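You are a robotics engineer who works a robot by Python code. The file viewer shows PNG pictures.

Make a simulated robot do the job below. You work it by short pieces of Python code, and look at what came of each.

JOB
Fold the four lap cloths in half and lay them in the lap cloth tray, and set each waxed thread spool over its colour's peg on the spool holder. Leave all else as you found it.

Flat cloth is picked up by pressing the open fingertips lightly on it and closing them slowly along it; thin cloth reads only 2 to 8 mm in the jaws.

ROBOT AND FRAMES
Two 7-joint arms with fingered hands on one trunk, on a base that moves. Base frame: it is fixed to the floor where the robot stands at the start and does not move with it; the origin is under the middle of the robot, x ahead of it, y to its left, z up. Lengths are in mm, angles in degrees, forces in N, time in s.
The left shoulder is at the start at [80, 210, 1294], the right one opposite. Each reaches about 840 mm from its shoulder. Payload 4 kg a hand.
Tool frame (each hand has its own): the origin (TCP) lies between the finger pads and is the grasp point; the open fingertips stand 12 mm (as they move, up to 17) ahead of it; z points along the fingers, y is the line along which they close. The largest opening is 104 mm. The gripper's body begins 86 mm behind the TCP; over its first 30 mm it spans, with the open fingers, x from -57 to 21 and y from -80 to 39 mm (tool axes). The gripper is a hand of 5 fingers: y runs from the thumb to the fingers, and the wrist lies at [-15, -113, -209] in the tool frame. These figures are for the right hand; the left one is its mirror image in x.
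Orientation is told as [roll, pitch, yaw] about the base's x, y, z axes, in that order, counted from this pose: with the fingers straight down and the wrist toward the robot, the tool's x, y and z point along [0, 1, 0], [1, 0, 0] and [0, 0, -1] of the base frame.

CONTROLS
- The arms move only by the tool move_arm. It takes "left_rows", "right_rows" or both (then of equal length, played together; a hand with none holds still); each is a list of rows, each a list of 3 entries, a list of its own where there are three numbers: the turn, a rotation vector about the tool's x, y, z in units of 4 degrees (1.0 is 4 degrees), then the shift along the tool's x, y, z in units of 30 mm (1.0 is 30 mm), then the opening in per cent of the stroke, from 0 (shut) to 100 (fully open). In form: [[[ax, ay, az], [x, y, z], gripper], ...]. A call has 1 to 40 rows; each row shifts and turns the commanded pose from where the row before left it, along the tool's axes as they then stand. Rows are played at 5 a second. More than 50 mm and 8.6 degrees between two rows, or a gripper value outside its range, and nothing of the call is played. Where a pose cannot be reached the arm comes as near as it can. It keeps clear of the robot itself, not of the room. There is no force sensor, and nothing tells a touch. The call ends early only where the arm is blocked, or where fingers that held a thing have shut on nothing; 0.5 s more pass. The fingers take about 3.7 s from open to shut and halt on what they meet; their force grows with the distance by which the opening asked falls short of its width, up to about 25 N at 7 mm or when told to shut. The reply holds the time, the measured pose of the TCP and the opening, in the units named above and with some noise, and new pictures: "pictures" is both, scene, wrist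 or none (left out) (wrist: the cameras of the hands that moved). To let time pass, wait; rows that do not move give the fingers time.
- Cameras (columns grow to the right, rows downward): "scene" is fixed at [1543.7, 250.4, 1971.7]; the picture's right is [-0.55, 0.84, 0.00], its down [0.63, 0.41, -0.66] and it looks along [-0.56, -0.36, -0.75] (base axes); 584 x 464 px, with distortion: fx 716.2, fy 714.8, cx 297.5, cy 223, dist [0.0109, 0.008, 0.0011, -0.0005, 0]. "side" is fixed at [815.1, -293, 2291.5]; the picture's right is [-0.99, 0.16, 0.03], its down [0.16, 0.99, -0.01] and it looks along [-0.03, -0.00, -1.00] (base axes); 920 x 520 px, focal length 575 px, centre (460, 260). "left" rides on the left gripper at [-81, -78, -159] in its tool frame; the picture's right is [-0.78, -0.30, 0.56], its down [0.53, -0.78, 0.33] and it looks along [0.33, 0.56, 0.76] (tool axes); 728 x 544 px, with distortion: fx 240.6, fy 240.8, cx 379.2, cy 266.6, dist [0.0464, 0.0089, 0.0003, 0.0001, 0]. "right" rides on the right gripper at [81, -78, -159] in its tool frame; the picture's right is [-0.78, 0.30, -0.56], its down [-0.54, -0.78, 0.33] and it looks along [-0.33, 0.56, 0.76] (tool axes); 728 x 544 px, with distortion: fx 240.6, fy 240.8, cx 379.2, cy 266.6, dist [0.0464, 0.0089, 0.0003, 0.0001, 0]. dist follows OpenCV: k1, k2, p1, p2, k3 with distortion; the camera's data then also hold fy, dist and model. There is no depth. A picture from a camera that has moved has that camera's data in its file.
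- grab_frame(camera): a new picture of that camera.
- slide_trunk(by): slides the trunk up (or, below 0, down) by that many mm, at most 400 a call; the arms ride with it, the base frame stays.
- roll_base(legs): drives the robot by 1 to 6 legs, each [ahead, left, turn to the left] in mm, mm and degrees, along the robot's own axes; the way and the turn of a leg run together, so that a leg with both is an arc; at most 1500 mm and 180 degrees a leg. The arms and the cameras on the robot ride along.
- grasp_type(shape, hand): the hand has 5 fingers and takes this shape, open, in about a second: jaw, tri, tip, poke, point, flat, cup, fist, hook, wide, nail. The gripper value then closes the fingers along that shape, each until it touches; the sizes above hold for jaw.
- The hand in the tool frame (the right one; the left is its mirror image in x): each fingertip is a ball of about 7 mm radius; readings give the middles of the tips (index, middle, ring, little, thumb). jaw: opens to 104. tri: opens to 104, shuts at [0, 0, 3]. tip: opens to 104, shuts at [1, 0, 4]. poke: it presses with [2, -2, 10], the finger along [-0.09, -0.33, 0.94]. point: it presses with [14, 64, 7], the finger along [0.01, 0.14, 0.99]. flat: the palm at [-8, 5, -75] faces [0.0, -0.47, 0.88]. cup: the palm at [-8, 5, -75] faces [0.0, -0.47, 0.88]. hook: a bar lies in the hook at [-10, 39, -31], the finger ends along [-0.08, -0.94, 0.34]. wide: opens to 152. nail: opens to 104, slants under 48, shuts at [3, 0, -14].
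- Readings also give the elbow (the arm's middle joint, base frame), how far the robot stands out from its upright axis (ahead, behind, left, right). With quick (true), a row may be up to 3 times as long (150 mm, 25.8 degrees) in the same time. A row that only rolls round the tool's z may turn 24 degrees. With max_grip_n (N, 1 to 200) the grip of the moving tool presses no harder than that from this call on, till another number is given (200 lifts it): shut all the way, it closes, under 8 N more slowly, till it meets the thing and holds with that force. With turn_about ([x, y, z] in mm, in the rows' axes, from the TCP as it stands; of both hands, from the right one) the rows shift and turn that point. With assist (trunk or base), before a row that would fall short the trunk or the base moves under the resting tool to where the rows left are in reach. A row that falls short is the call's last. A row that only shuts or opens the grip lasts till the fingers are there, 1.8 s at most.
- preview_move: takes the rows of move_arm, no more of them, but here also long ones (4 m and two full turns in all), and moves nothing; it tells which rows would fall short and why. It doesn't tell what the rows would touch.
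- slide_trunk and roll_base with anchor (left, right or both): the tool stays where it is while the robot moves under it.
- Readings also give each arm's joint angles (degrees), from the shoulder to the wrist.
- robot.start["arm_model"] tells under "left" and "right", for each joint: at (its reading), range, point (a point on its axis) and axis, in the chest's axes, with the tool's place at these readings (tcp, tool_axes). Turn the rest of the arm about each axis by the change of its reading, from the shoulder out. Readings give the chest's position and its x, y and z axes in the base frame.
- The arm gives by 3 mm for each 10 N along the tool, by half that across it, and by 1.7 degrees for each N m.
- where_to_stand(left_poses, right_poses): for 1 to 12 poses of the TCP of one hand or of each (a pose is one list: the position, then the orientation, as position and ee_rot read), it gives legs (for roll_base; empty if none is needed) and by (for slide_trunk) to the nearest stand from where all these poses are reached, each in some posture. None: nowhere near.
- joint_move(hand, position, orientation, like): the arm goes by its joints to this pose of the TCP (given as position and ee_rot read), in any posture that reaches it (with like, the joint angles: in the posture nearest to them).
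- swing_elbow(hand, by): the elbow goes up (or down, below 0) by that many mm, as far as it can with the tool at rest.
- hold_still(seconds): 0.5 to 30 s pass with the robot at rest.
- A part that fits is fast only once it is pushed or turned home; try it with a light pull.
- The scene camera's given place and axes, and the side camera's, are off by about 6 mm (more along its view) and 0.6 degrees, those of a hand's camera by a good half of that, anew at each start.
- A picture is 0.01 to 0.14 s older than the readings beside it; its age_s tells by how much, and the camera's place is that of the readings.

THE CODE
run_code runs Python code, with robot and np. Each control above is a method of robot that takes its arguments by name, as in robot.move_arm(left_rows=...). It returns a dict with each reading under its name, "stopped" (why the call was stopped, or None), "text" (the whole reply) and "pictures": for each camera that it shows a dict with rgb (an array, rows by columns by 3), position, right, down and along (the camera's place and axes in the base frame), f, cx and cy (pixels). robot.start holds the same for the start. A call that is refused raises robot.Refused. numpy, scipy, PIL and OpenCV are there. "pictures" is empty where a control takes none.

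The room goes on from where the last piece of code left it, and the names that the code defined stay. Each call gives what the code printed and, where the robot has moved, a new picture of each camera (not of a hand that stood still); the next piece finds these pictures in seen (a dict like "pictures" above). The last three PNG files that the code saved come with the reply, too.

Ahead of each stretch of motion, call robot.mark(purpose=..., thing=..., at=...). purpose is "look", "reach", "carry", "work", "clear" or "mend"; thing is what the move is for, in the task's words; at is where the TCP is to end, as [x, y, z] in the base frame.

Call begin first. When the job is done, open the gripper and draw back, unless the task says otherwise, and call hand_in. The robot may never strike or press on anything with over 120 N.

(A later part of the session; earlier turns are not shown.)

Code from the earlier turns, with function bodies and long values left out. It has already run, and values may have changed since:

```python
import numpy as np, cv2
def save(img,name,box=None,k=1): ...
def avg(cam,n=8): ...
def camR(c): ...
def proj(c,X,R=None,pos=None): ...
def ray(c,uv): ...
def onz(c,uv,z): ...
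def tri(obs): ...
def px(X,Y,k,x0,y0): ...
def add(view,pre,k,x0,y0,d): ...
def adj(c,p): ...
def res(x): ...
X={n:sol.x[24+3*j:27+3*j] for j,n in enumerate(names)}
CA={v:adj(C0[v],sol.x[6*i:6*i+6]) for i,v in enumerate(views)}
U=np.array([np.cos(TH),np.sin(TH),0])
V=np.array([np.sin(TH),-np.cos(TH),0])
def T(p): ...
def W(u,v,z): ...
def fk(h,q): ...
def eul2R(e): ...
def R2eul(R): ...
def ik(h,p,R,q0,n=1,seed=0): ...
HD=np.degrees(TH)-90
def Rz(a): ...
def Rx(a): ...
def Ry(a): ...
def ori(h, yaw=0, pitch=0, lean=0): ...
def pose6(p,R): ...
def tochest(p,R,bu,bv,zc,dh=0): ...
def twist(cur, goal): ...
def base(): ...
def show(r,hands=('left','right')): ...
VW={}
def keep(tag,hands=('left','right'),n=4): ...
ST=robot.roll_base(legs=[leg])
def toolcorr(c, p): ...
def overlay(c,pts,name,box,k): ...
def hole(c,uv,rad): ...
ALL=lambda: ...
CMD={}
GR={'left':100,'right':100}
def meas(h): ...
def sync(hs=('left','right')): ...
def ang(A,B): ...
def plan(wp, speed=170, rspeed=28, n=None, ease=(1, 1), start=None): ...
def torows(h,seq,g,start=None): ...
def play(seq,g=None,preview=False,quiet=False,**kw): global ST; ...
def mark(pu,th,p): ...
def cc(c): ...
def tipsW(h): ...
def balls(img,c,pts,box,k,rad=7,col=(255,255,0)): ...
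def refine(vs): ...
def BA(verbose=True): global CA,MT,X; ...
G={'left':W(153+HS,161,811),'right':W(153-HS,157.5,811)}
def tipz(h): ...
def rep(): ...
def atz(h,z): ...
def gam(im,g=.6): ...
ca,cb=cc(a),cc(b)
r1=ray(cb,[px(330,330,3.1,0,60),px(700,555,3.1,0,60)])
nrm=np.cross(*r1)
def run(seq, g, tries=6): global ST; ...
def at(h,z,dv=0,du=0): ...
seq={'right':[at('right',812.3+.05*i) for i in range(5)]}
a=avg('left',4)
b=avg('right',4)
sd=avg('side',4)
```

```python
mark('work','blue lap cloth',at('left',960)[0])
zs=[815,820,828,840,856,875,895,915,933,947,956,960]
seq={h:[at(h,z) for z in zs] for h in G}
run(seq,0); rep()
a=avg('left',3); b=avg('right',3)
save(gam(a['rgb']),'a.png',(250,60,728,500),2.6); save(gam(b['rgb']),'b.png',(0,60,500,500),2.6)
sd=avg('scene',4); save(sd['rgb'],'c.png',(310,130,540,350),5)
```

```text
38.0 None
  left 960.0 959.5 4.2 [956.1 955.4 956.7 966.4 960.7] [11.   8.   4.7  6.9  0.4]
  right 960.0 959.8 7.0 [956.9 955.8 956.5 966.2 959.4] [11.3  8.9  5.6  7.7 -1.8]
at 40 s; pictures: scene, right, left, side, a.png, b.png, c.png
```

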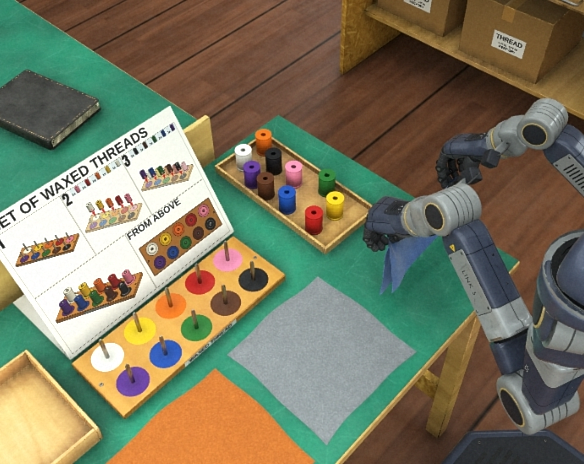

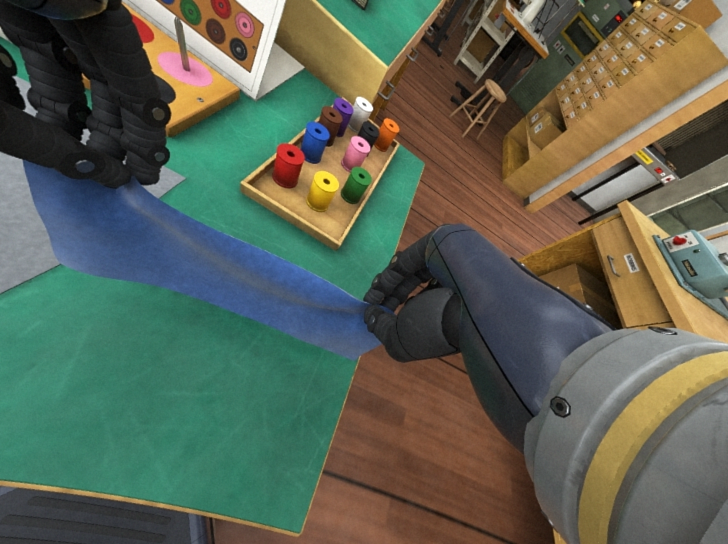

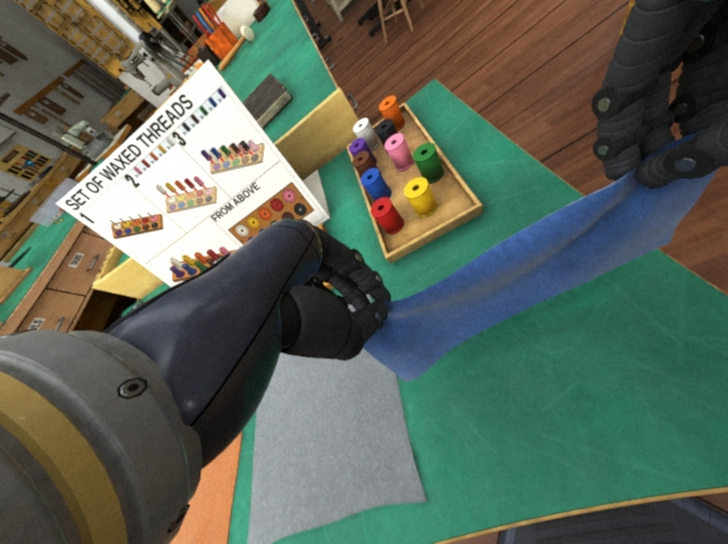

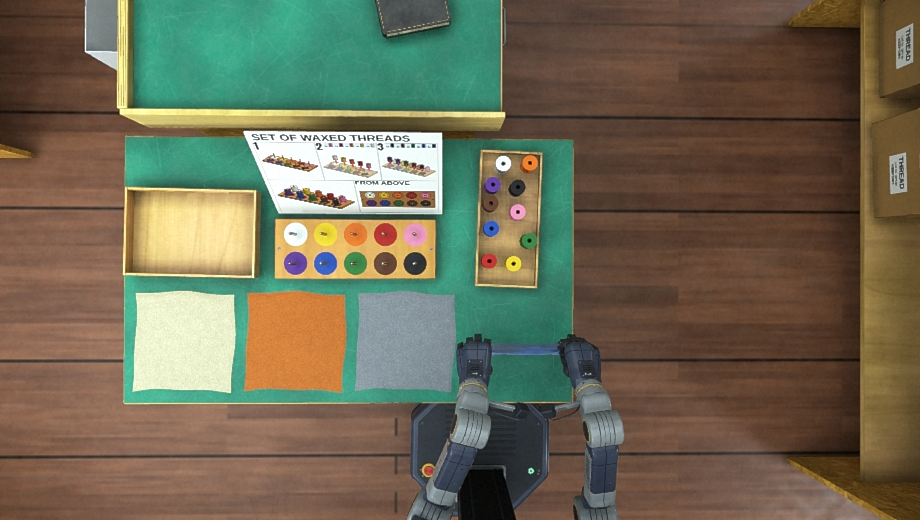

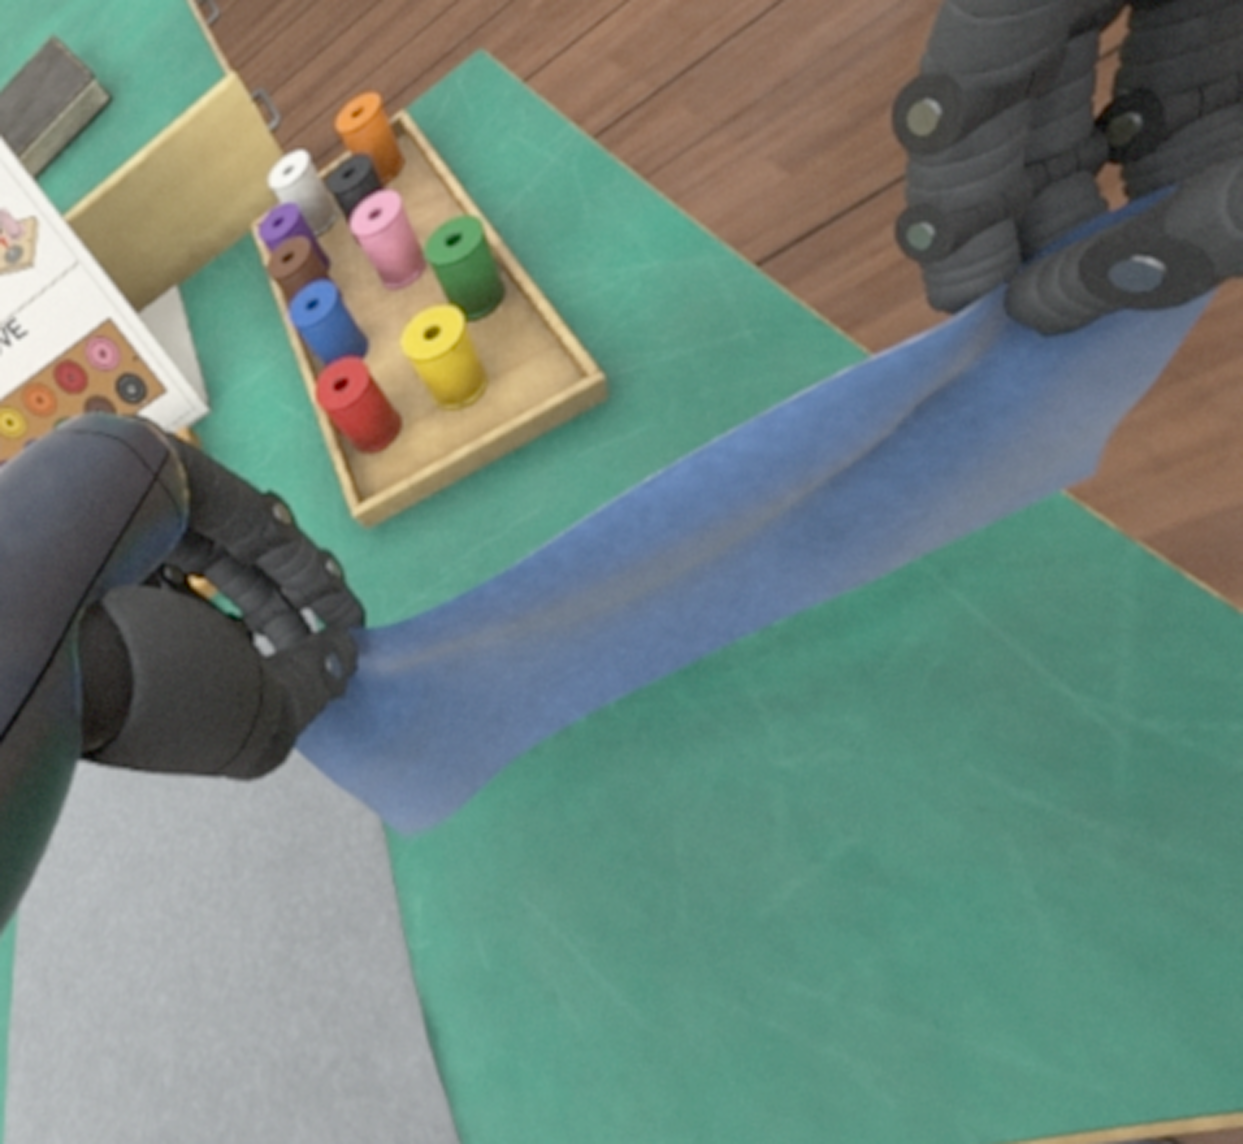

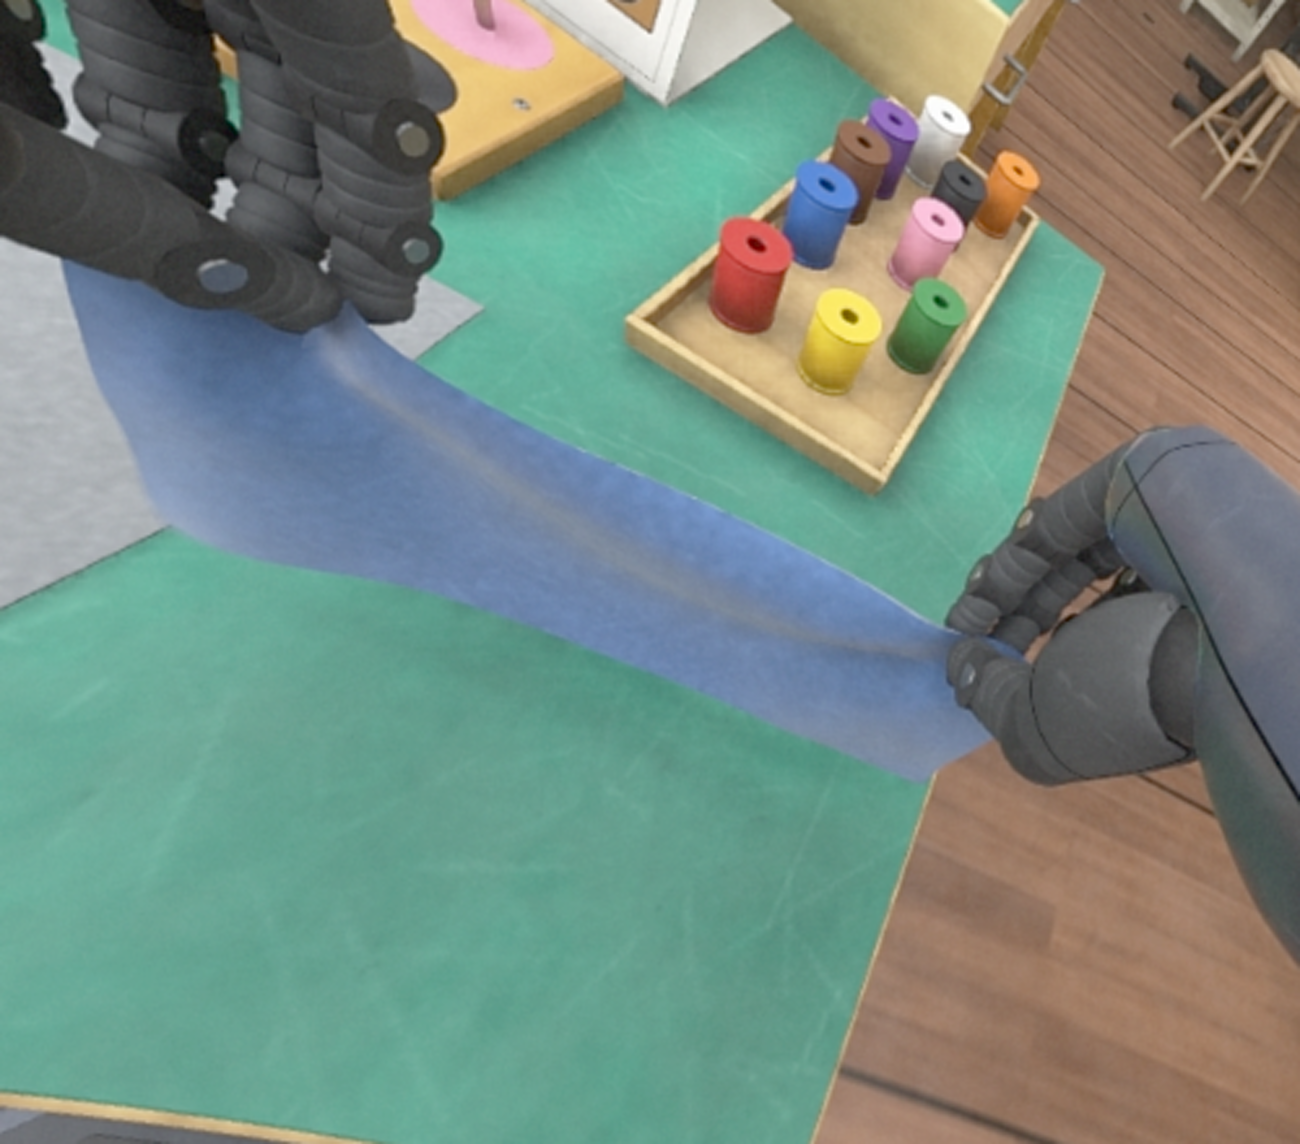

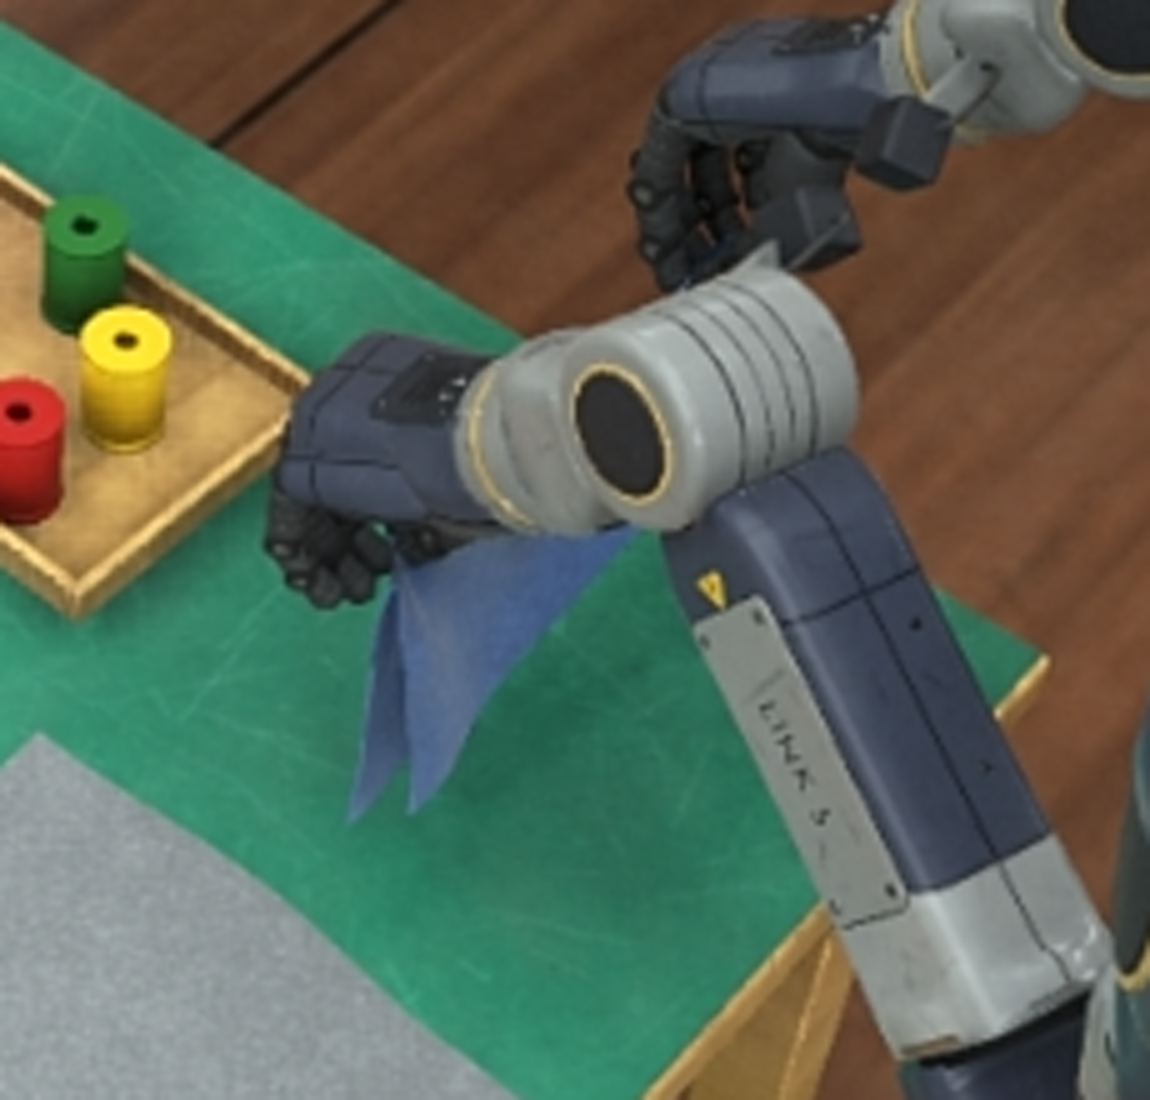

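```python
sdc=CA['scene']
pFL=tri([(sdc,px(412,815,5,310,130)),(cc(a),px(410,835,2.6,250,60))]); print('front-left corner',T(pFL))
print('front-right corner',T(tri([(cc(a),px(1097,476,2.6,250,60)),(cc(b),px(922,782,2.6,0,60))])))
def drive(u,v,dh=0):
    global ST
    leg=twist(base(),(*W(u,v,0)[:2],HD+dh)); ST=robot.roll_base(legs=[leg]); sync(); show(ST)
mark('carry','blue lap cloth',W(972+92,400,826))
drive(860,-200)
keep('4',n=3)
```

```text
front-left corner [277.58 124.41 860.82]
front-right corner [ 34.7  140.63 874.19]
t 43.6 stopped None base [1419.9, 186.4, -99.1] [ 850. -201.] chest z 1293.4
left [894.3 254.8 959.1] rpy [-6.9 -1.6  0.9] open 4.2 q [-60.  13.  37. 110. -16. -81.  20.] elbow [1009. -107.  998.]
right [711.  256.6 959.9] rpy [ 6.7 -1.5  1.1] open 7.0 q [  5.   6. -12. 115.   2. -82.   9.] elbow [ 635. -109.  993.]
at 44 s; pictures: scene, right, left, side
```

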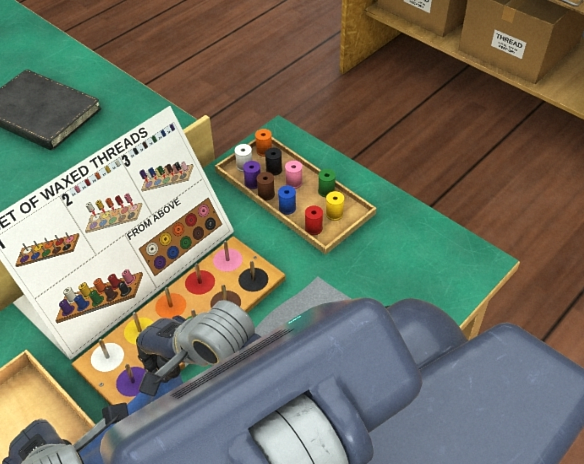

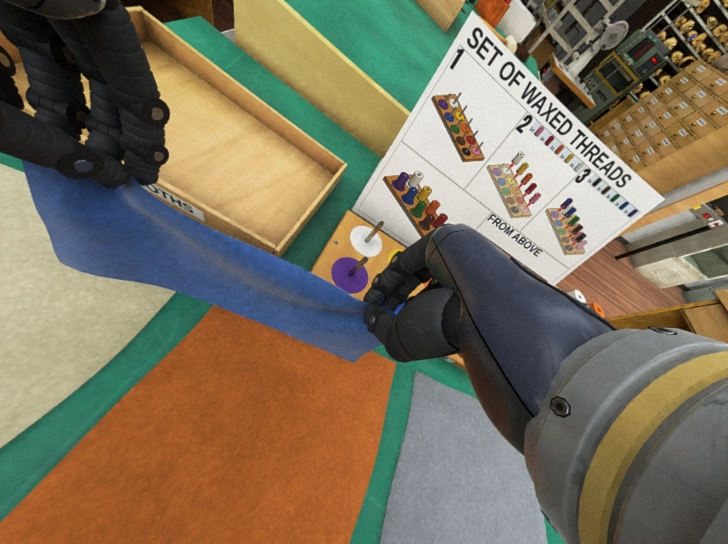

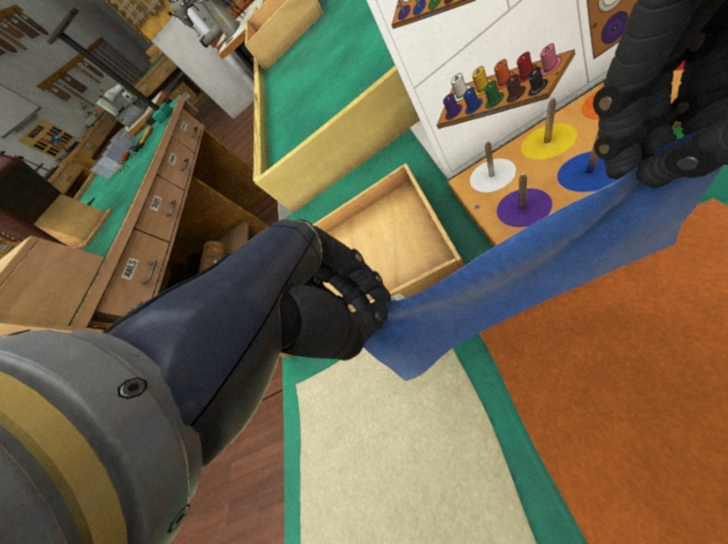

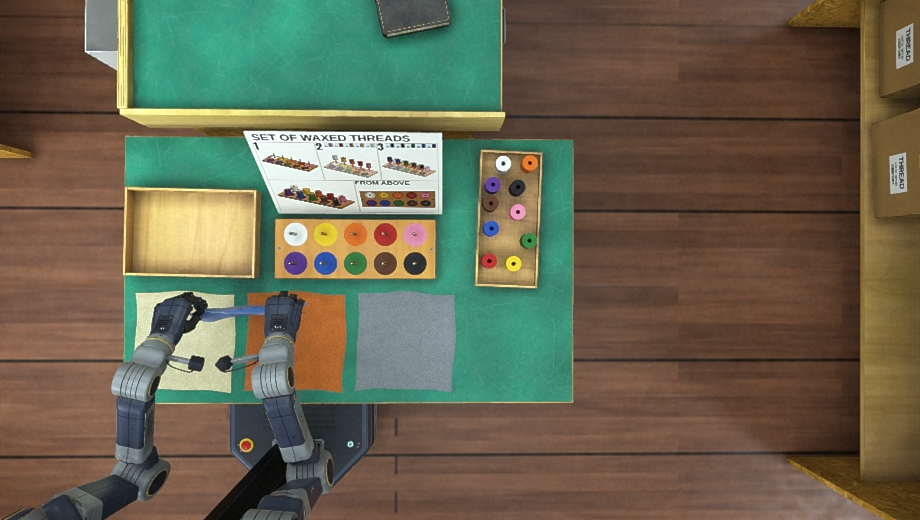

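```python
def onu(c,uv,u):
    v=ray(c,uv)[0]; t=(u-T(c['position'])[0])/(v@U); return T(c['position']+t*v)
def onv(c,uv,vv):
    v=ray(c,uv)[0]; t=(vv-T(c['position'])[1])/(v@V); return T(c['position']+t*v)
for u in (270,280): print(u,'front',onu(sdc,px(412,815,5,310,130),u),'back',onu(sdc,px(350,822,5,310,130),u),'crest',onu(sdc,px(400,570,5,310,130),u))
for vv in (140,150,160): print(vv,'Lcam FL',onv(cc(a),px(410,835,2.6,250,60),vv),'Lcam FR',onv(cc(a),px(1097,476,2.6,250,60),vv),'Rcam FR',onv(cc(b),px(922,782,2.6,0,60),vv))
c=cc(VW['4l']); overlay(c,X.values(),'a.png',(270,60,728,420),3)
c=cc(VW['4r']); overlay(c,X.values(),'b.png',(100,0,460,420),3.3)
```

```text
270 front [270.   128.3  848.58] back [270.   155.31 818.01] crest [270.   148.51 980.08]
280 front [280.   122.39 864.76] back [280.   149.01 834.62] crest [280.   142.31 994.36]
140 Lcam FL [307.85 140.   777.5 ] Lcam FR [ 38.13 140.   880.16] Rcam FR [ 34.39 140.   873.15]
150 Lcam FL [327.87 150.   722.1 ] Lcam FR [ 14.99 150.   841.19] Rcam FR [ 20.49 150.   833.77]
160 Lcam FL [347.89 160.   666.69] Lcam FR [ -8.15 160.   802.22] Rcam FR [  6.59 160.   794.39]
at 44 s; pictures: a.png, b.png
```

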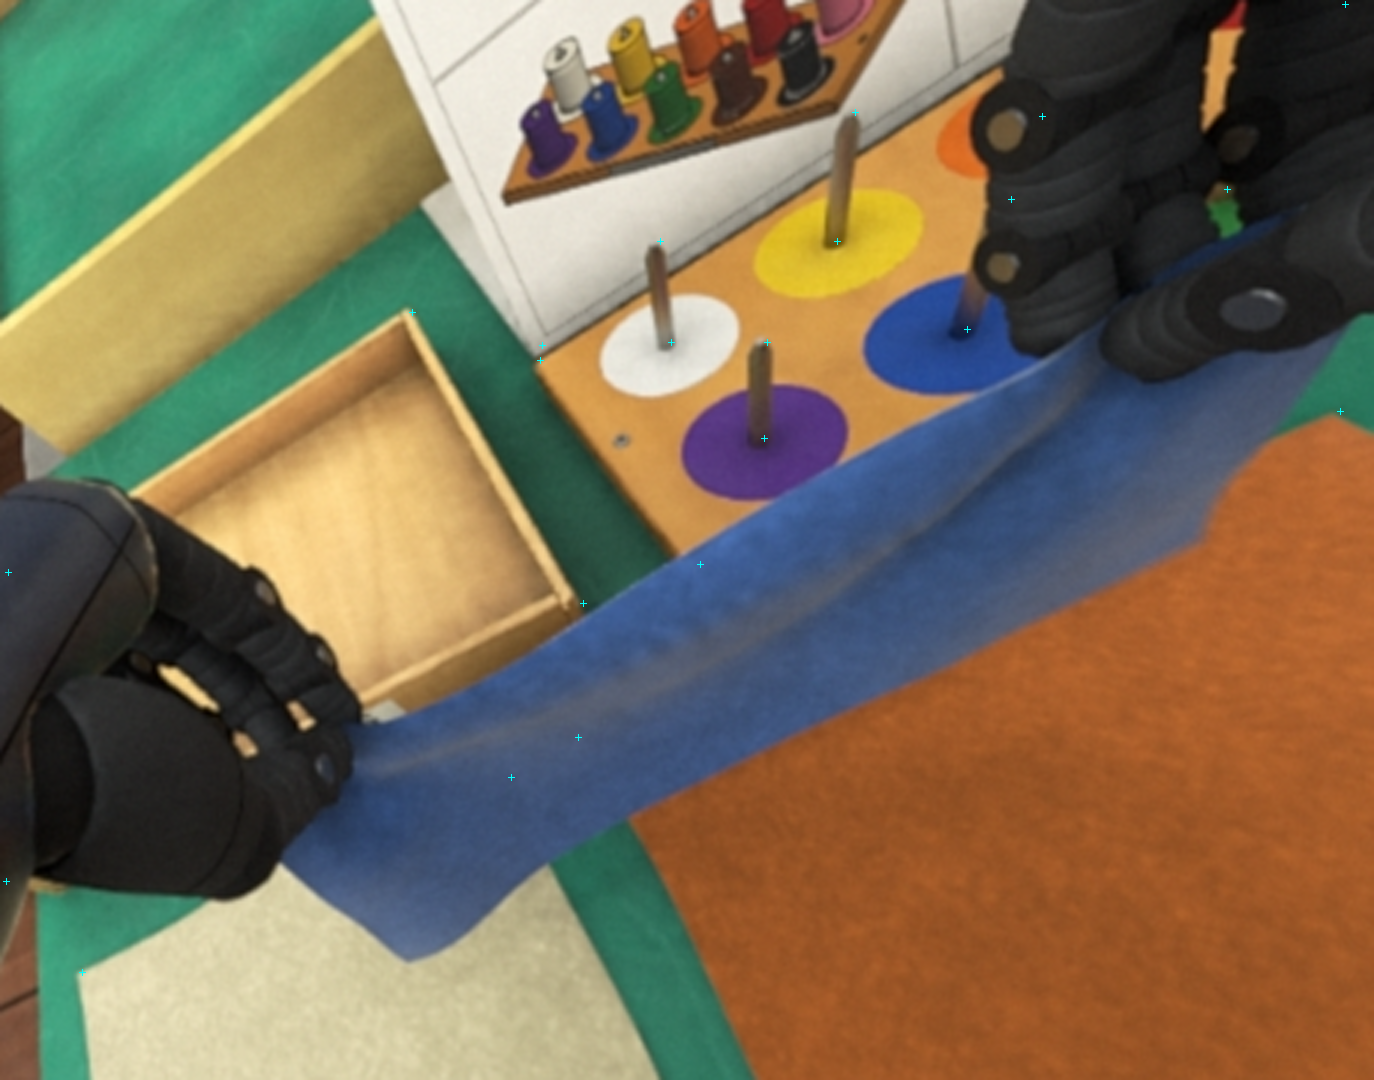

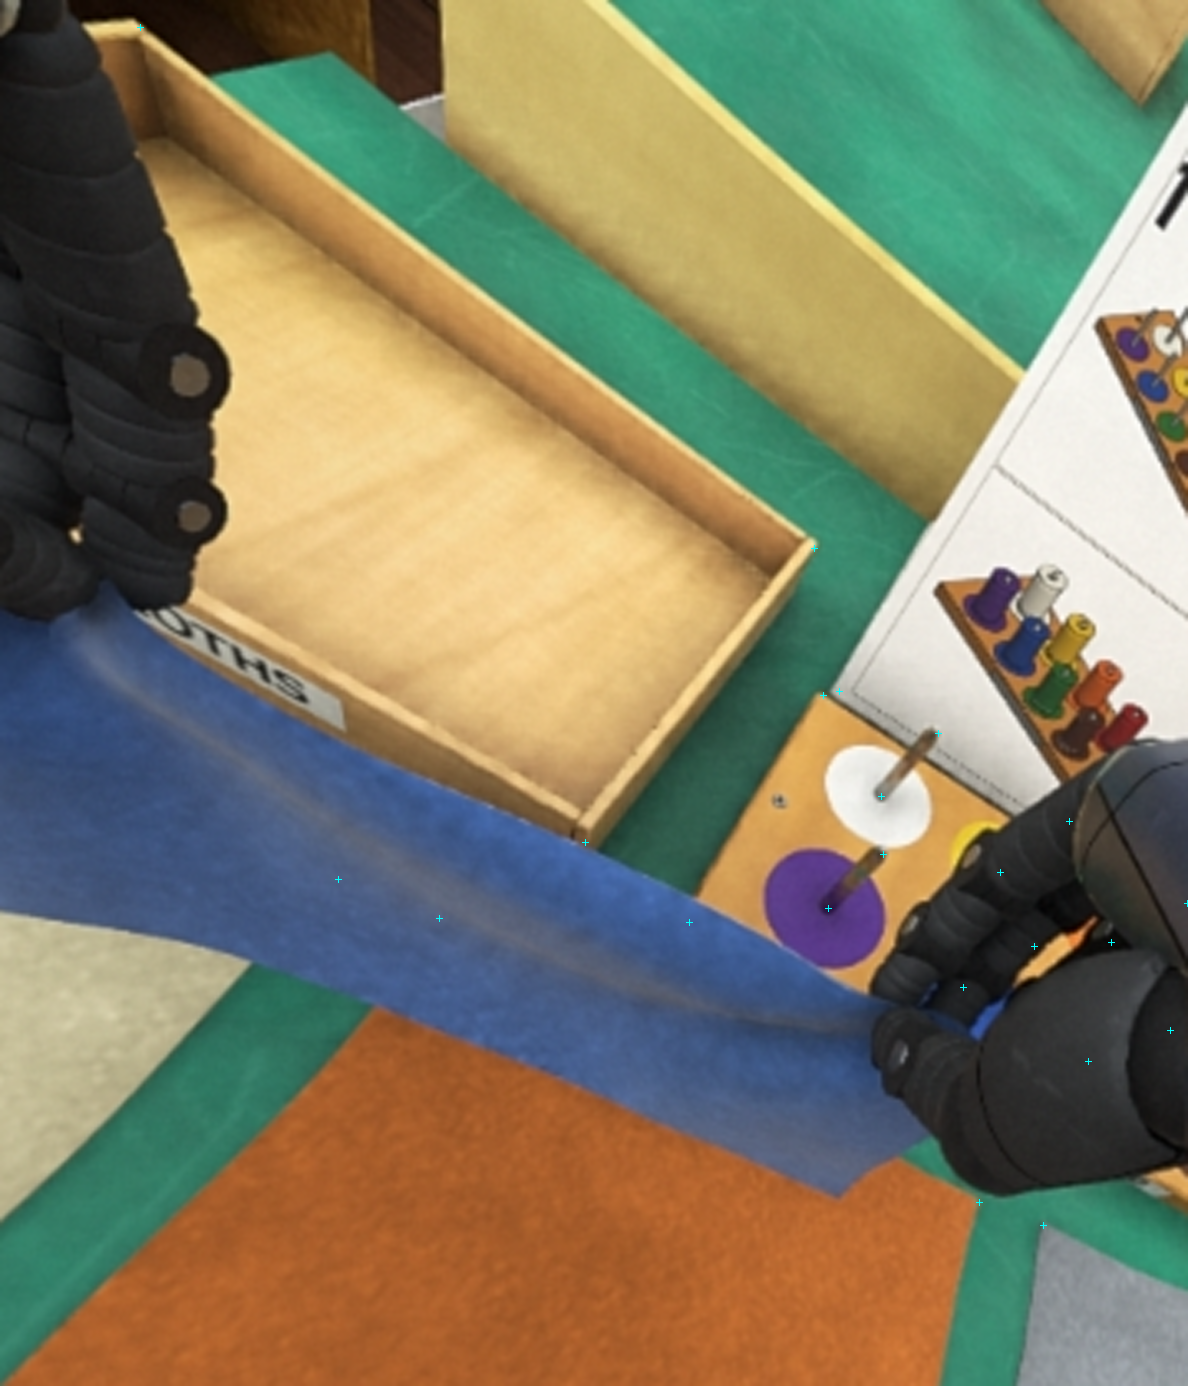

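```python
add('4l','x_',3,270,60,dict(ctBR=(409,310),ctFR=(577,598),hBL=(535,362)))
add('4r','x_',3.3,100,0,dict(ctBR=(816,541),ctFR=(581,829),ctBL=(136,20),hBL=(820,692)))
add('4l','d_',3,270,60,dict(white=(667,344),yellow=(835,242),purple=(761,440),blue=(961,331)))
add('4r','d_',3.3,100,0,dict(white=(880,795),purple=(827,908)))
add('4l','p_',3,270,60,dict(white=(654,246),yellow=(850,115),purple=(760,341)))
add('4r','p_',3.3,100,0,dict(white=(935,732),purple=(880,852)))
add('4l','c_',3,270,60,dict(wBL=(77,974),oBR=(1335,415)))
add('4r','c_',3.3,100,0,dict(oBR=(977,1201),gBL=(1042,1223)))
SD=BA(False)
for n in SD:
    if n[:4]=='x_ct' or n[:3] in('c_w','c_o','c_g'): print(n,T(X[n]).round(1),SD[n].round(1))
for v,uv,k,x0,y0,top in (('4l',(413,367),3,270,60,'x_ctBR'),('4r',(161,138),3.3,100,0,'x_ctBL')):
    c=CA[v]; t=T(X[top]); print(onv(c,px(*uv,k,x0,y0),t[1]-6))
```

```text
c_gBL [559.  286.1 802.5] [1.  0.9 1.3]
c_gBR [310.4 282.  803.2] [1.  0.8 1.1]
c_gFL [565.9  33.8 803.4] [1.2 1.  1.5]
c_gFR [318.2  29.9 803.3] [1.1 0.8 1.7]
c_oBL [843.4 285.3 801.7] [2.5 1.5 2.1]
c_oBR [594.1 281.2 802.9] [0.9 0.7 1.2]
c_oFL [849.8  33.9 804.9] [2.8 1.9 3.3]
c_oFR [600.9  29.6 802.8] [2.4 1.2 2.4]
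c_wBL [1126.8  286.2  802.6] [2.4 1.6 2.5]
c_wBR [876.8 281.4 802.7] [2.5 1.5 2.2]
c_wFL [1134.3   32.1  801. ] [3.3 1.9 2.9]
c_wFR [883.2  30.  804.3] [2.8 1.8 2.7]
x_ctBL [1131.8  552.6  841.2] [2.5 2.8 2.5]
x_ctBR [810.  545.2 840.1] [1.3 2.9 3.1]
x_ctFL [1136.5  333.6  841.8] [4.  2.6 3.6]
x_ctFR [814.7 325.7 837.9] [1.1 1.7 2.7]
[822.88 539.2  807.63]
[1129.71  546.56  804.29]
at 44 s; pictures: none, as the robot has not moved
```

```python
UT=973.
def pair(uc,v,z,pitch=1.5,lean=6.7,hs=91.7,sk=2.2):
    return {'left':(W(uc+hs,v+sk,z),ori('left',0,pitch,lean)),'right':(W(uc-hs,v-sk,z),ori('right',0,pitch,lean))}
def both(lst): return {h:[a[h] for a in lst] for h in('left','right')}
seq1=plan(both([pair(880,300,995,7,sk=0),pair(965,420,1008,17),pair(UT,520,985,25),pair(UT,528,962,25)]),speed=150)
lay=[pair(UT,524,945,25),pair(UT,508,930,24),pair(UT,478,910,22),pair(UT,447,885,18),pair(UT,420,860,14),pair(UT,402,840,10),pair(UT,394,827,8)]
seq2=plan(both(lay),speed=75,start={h:seq1[h][-1] for h in seq1})
play({h:seq1[h]+seq2[h] for h in seq1},0,preview=True)
play(seq1,0)
a=avg('left',3); b=avg('right',3); sd=avg('side',3)
save(gam(a['rgb']),'a.png',(250,60,728,500),2.6); save(gam(b['rgb']),'b.png',(0,60,500,500),2.6); save(sd['rgb'],'c.png',(70,150,290,330),6)
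```

```text
PREVIEW 30 rows: ok
t 49.7 stopped None base [1420.0, 186.3, -99.1] [ 850. -201.] chest z 1293.6
left [1064.3  530.   963.2] rpy [ -6.4 -25.1  -0.2] open 4.1 q [-17.  43.  42.  61.   9. -40. -36.] elbow [ 993.   59. 1063.]
right [881.9 526.  962.2] rpy [  6.9 -25.    0.1] open 5.3 q [-15.  46. -20.  49. -22. -38.  48.] elbow [ 687.   77. 1070.]
  err left [-0.4 -0.2  1.2] 0.31 tips [[-5.7, 11.0, 4.4], [11.8, 8.0, 2.9], [27.2, 4.7, -0.3], [43.2, 6.9, -12.0], [-0.7, 0.4, -1.1]]
  err right [0.6 0.2 0.2] 0.23 tips [[6.1, 11.0, 4.0], [-9.8, 8.9, 2.9], [-27.3, 5.1, 0.6], [-41.8, 7.1, -12.1], [-0.3, -0.8, 0.7]]
at 50 s; pictures: scene, right, left, side, a.png, b.png, c.png
```

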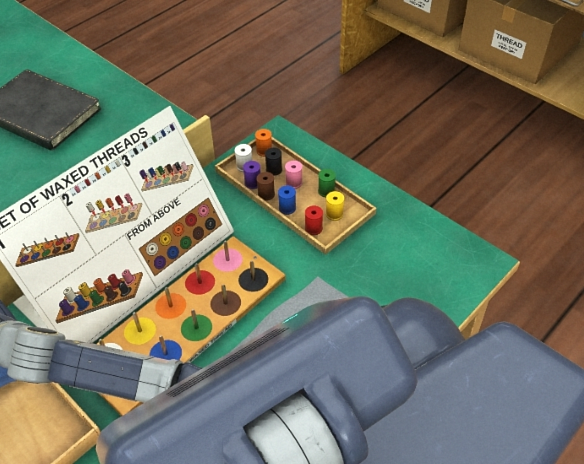

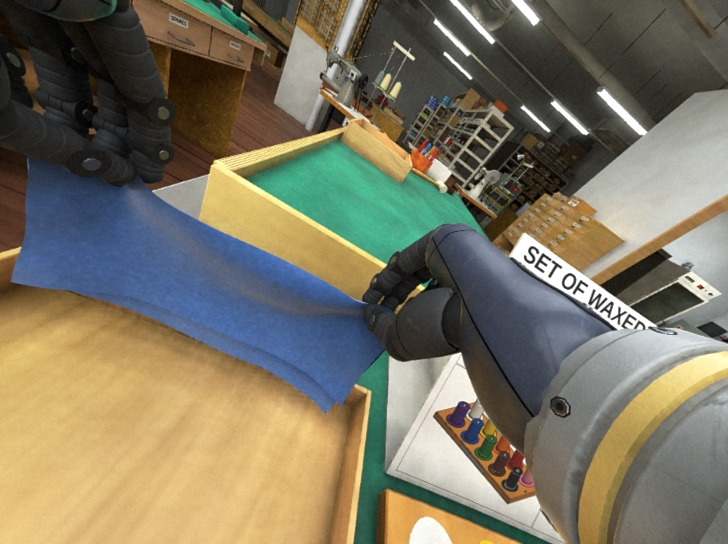

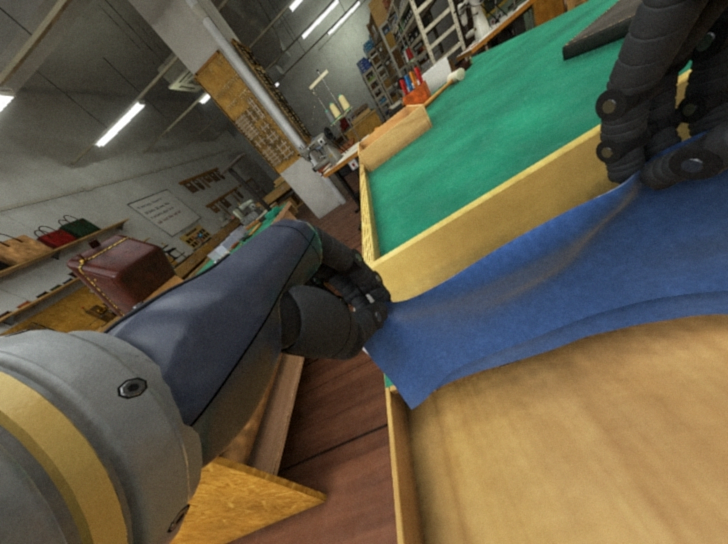

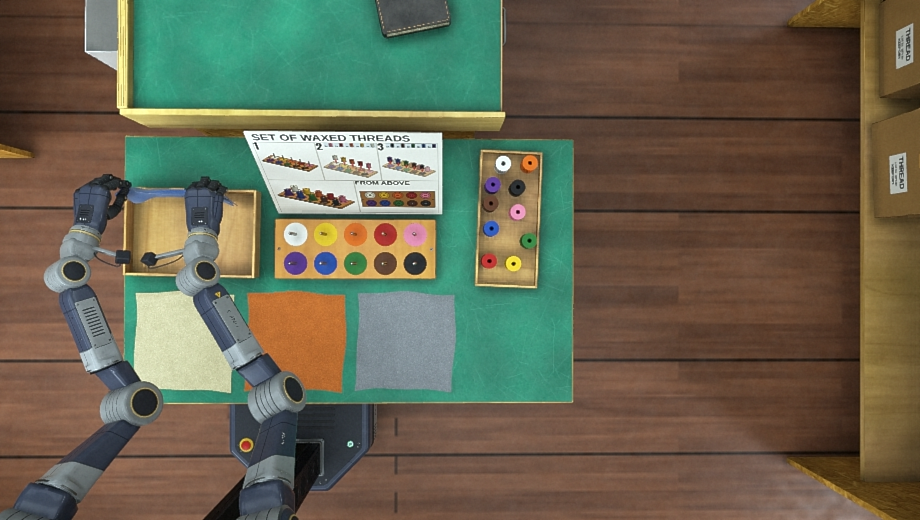

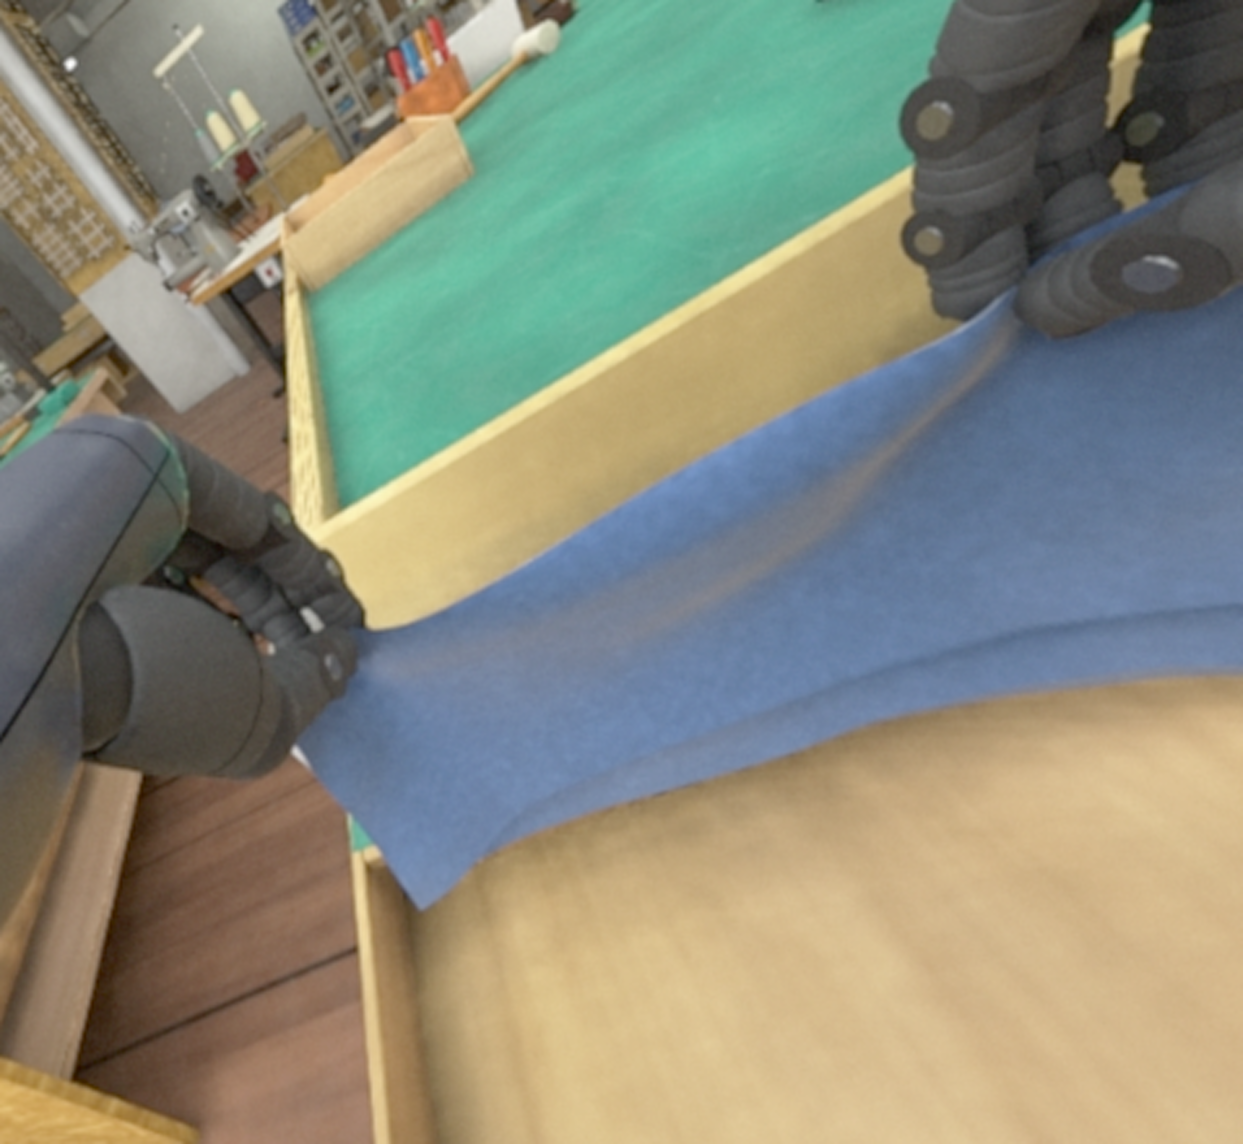

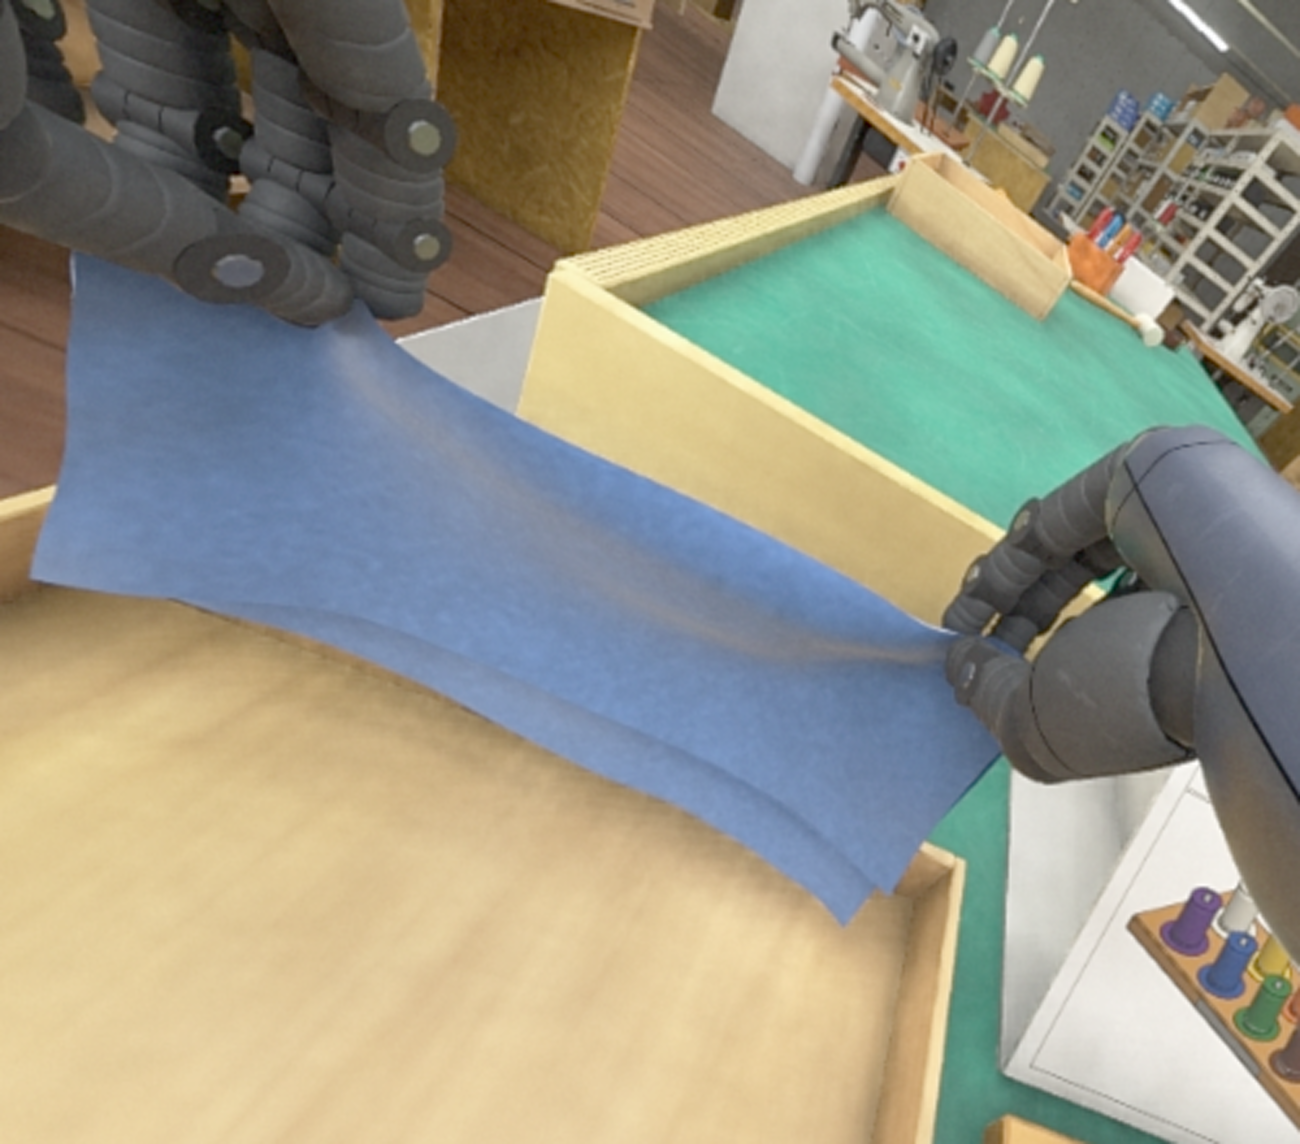

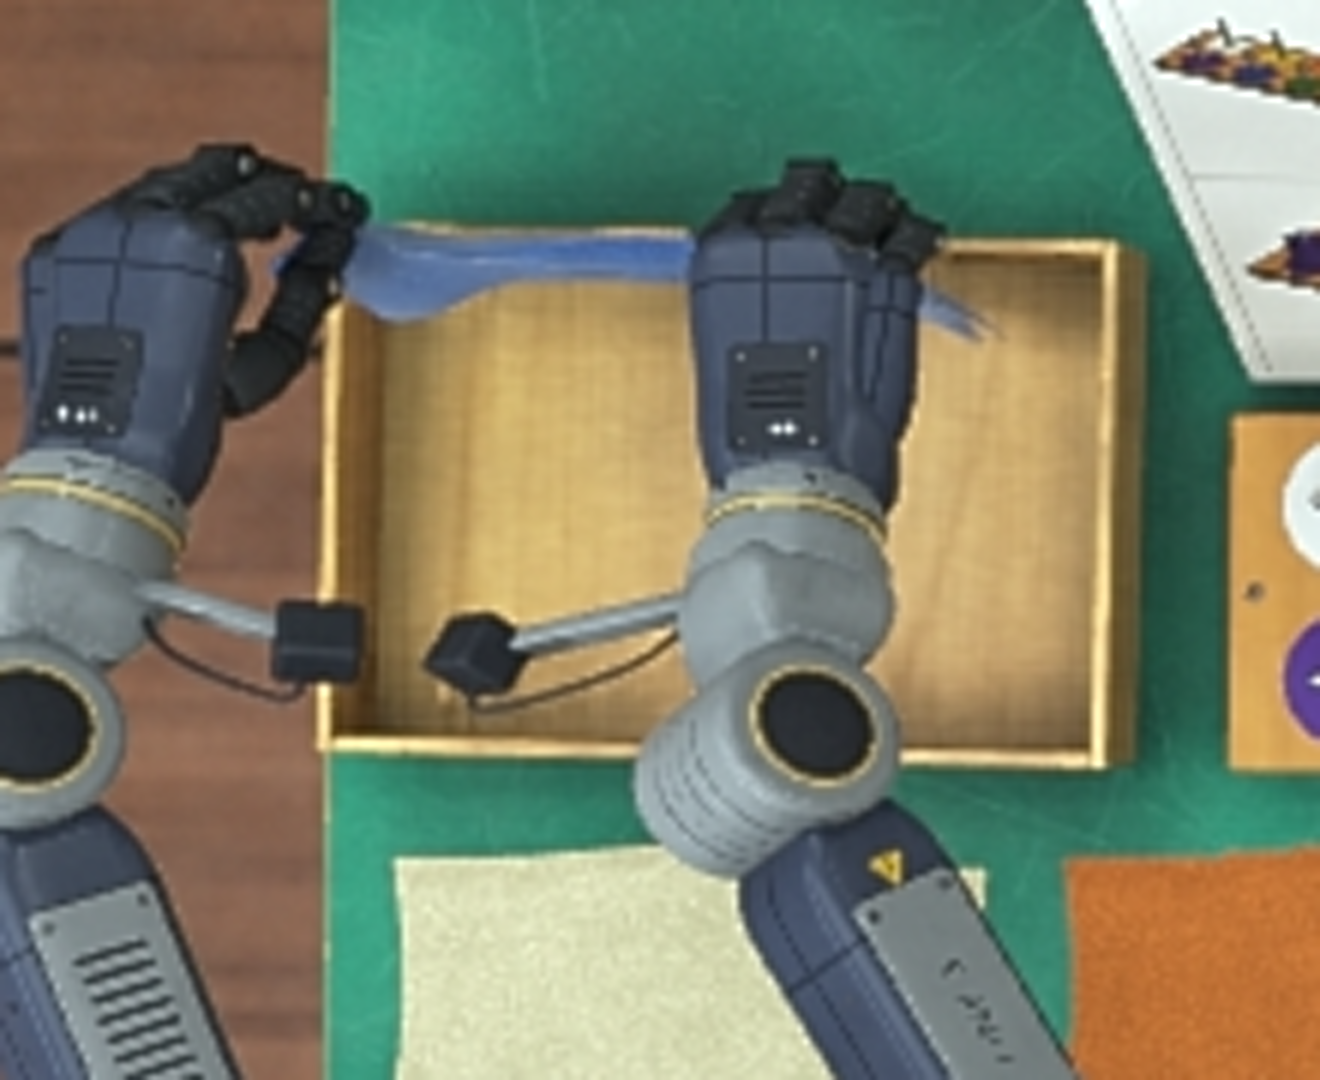

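```python
ca,cb=cc(a),cc(b); cs=CA['side']
print('FL',T(tri([(ca,px(422,912,2.6,250,60)),(cb,px(32,578,2.6,0,60)),(cs,px(392,322,6,70,150))])),T(tri([(ca,px(422,912,2.6,250,60)),(cb,px(32,578,2.6,0,60))])))
for nm,q in(('front R',(893,893)),('back R',(845,927))):
    for sq in((1003,337),(981,343)):
        p=tri([(cb,px(*q,2.6,0,60)),(cs,px(*sq,6,70,150))]); print(nm,sq,T(p),(proj(cs,p)-px(*sq,6,70,150)).round(1))
for q in [(400,640),(600,720),(750,790)]: print('front hem',onv(cb,px(*q,2.6,0,60),525))
for q in [(400,675),(600,778),(750,850)]: print('back hem',onv(cb,px(*q,2.6,0,60),530))
```

```text
FL [1100.86  510.12  853.75] [1105.35  514.56  846.07]
front R (1003, 337) [850.7  506.24 858.64] [[-0.5 -0.8]]
front R (981, 343) [855.3  501.8  868.66] [[-0.3 -0.4]]
back R (1003, 337) [857.99 505.72 833.01] [[0.3 0.4]]
back R (981, 343) [862.34 501.19 844.44] [[0.5 0.8]]
front hem [1032.28  525.    859.68]
front hem [970.98 525.   859.36]
front hem [914.36 525.   855.12]
back hem [1033.44  530.    833.94]
back hem [963.04 530.   818.17]
back hem [898.18 530.   809.46]
at 50 s; pictures: none, as the robot has not moved
```

```python
lay=[pair(UT,526,942,25),pair(UT,508,928,24),pair(UT,476,910,22),pair(UT,445,886,18),pair(UT,419,860,14),pair(UT,402,840,10),pair(UT,395,828,8)]
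seq2=plan(both(lay),speed=75)
play(seq2,0)
a=avg('left',3); b=avg('right',3); sd=avg('side',3)
save(gam(a['rgb']),'a.png',(250,60,728,500),2.6); save(gam(b['rgb']),'b.png',(0,60,500,500),2.6); save(sd['rgb'],'c.png',(70,150,290,330),6)
```

```text
t 57.7 stopped None base [1420.0, 186.3, -99.1] [ 850. -201.] chest z 1293.0
left [1064.2  396.7  828.9] rpy [-6.8 -8.3  0.1] open 4.1 q [-25.  24.  47.  71.   8. -47. -27.] elbow [1002.  -30. 1013.]
right [881.5 392.8 828.6] rpy [ 6.7 -8.  -0. ] open 4.9 q [-17.  28. -19.  59. -17. -47.  47.] elbow [ 671.    1. 1020.]
  err left [-0.5 -0.5  0.9] 0.32 tips [[-5.7, 11.0, 4.4], [11.8, 8.0, 2.9], [27.2, 4.7, -0.3], [43.2, 6.9, -12.0], [-0.5, 0.9, -0.8]]
  err right [0.2 0.  0.6] 0.04 tips [[6.1, 11.0, 4.0], [-11.0, 9.2, 2.9], [-27.3, 5.1, 0.6], [-41.8, 7.1, -12.1], [1.2, -0.8, -0.1]]
at 58 s; pictures: scene, right, left, side, a.png, b.png, c.png
```

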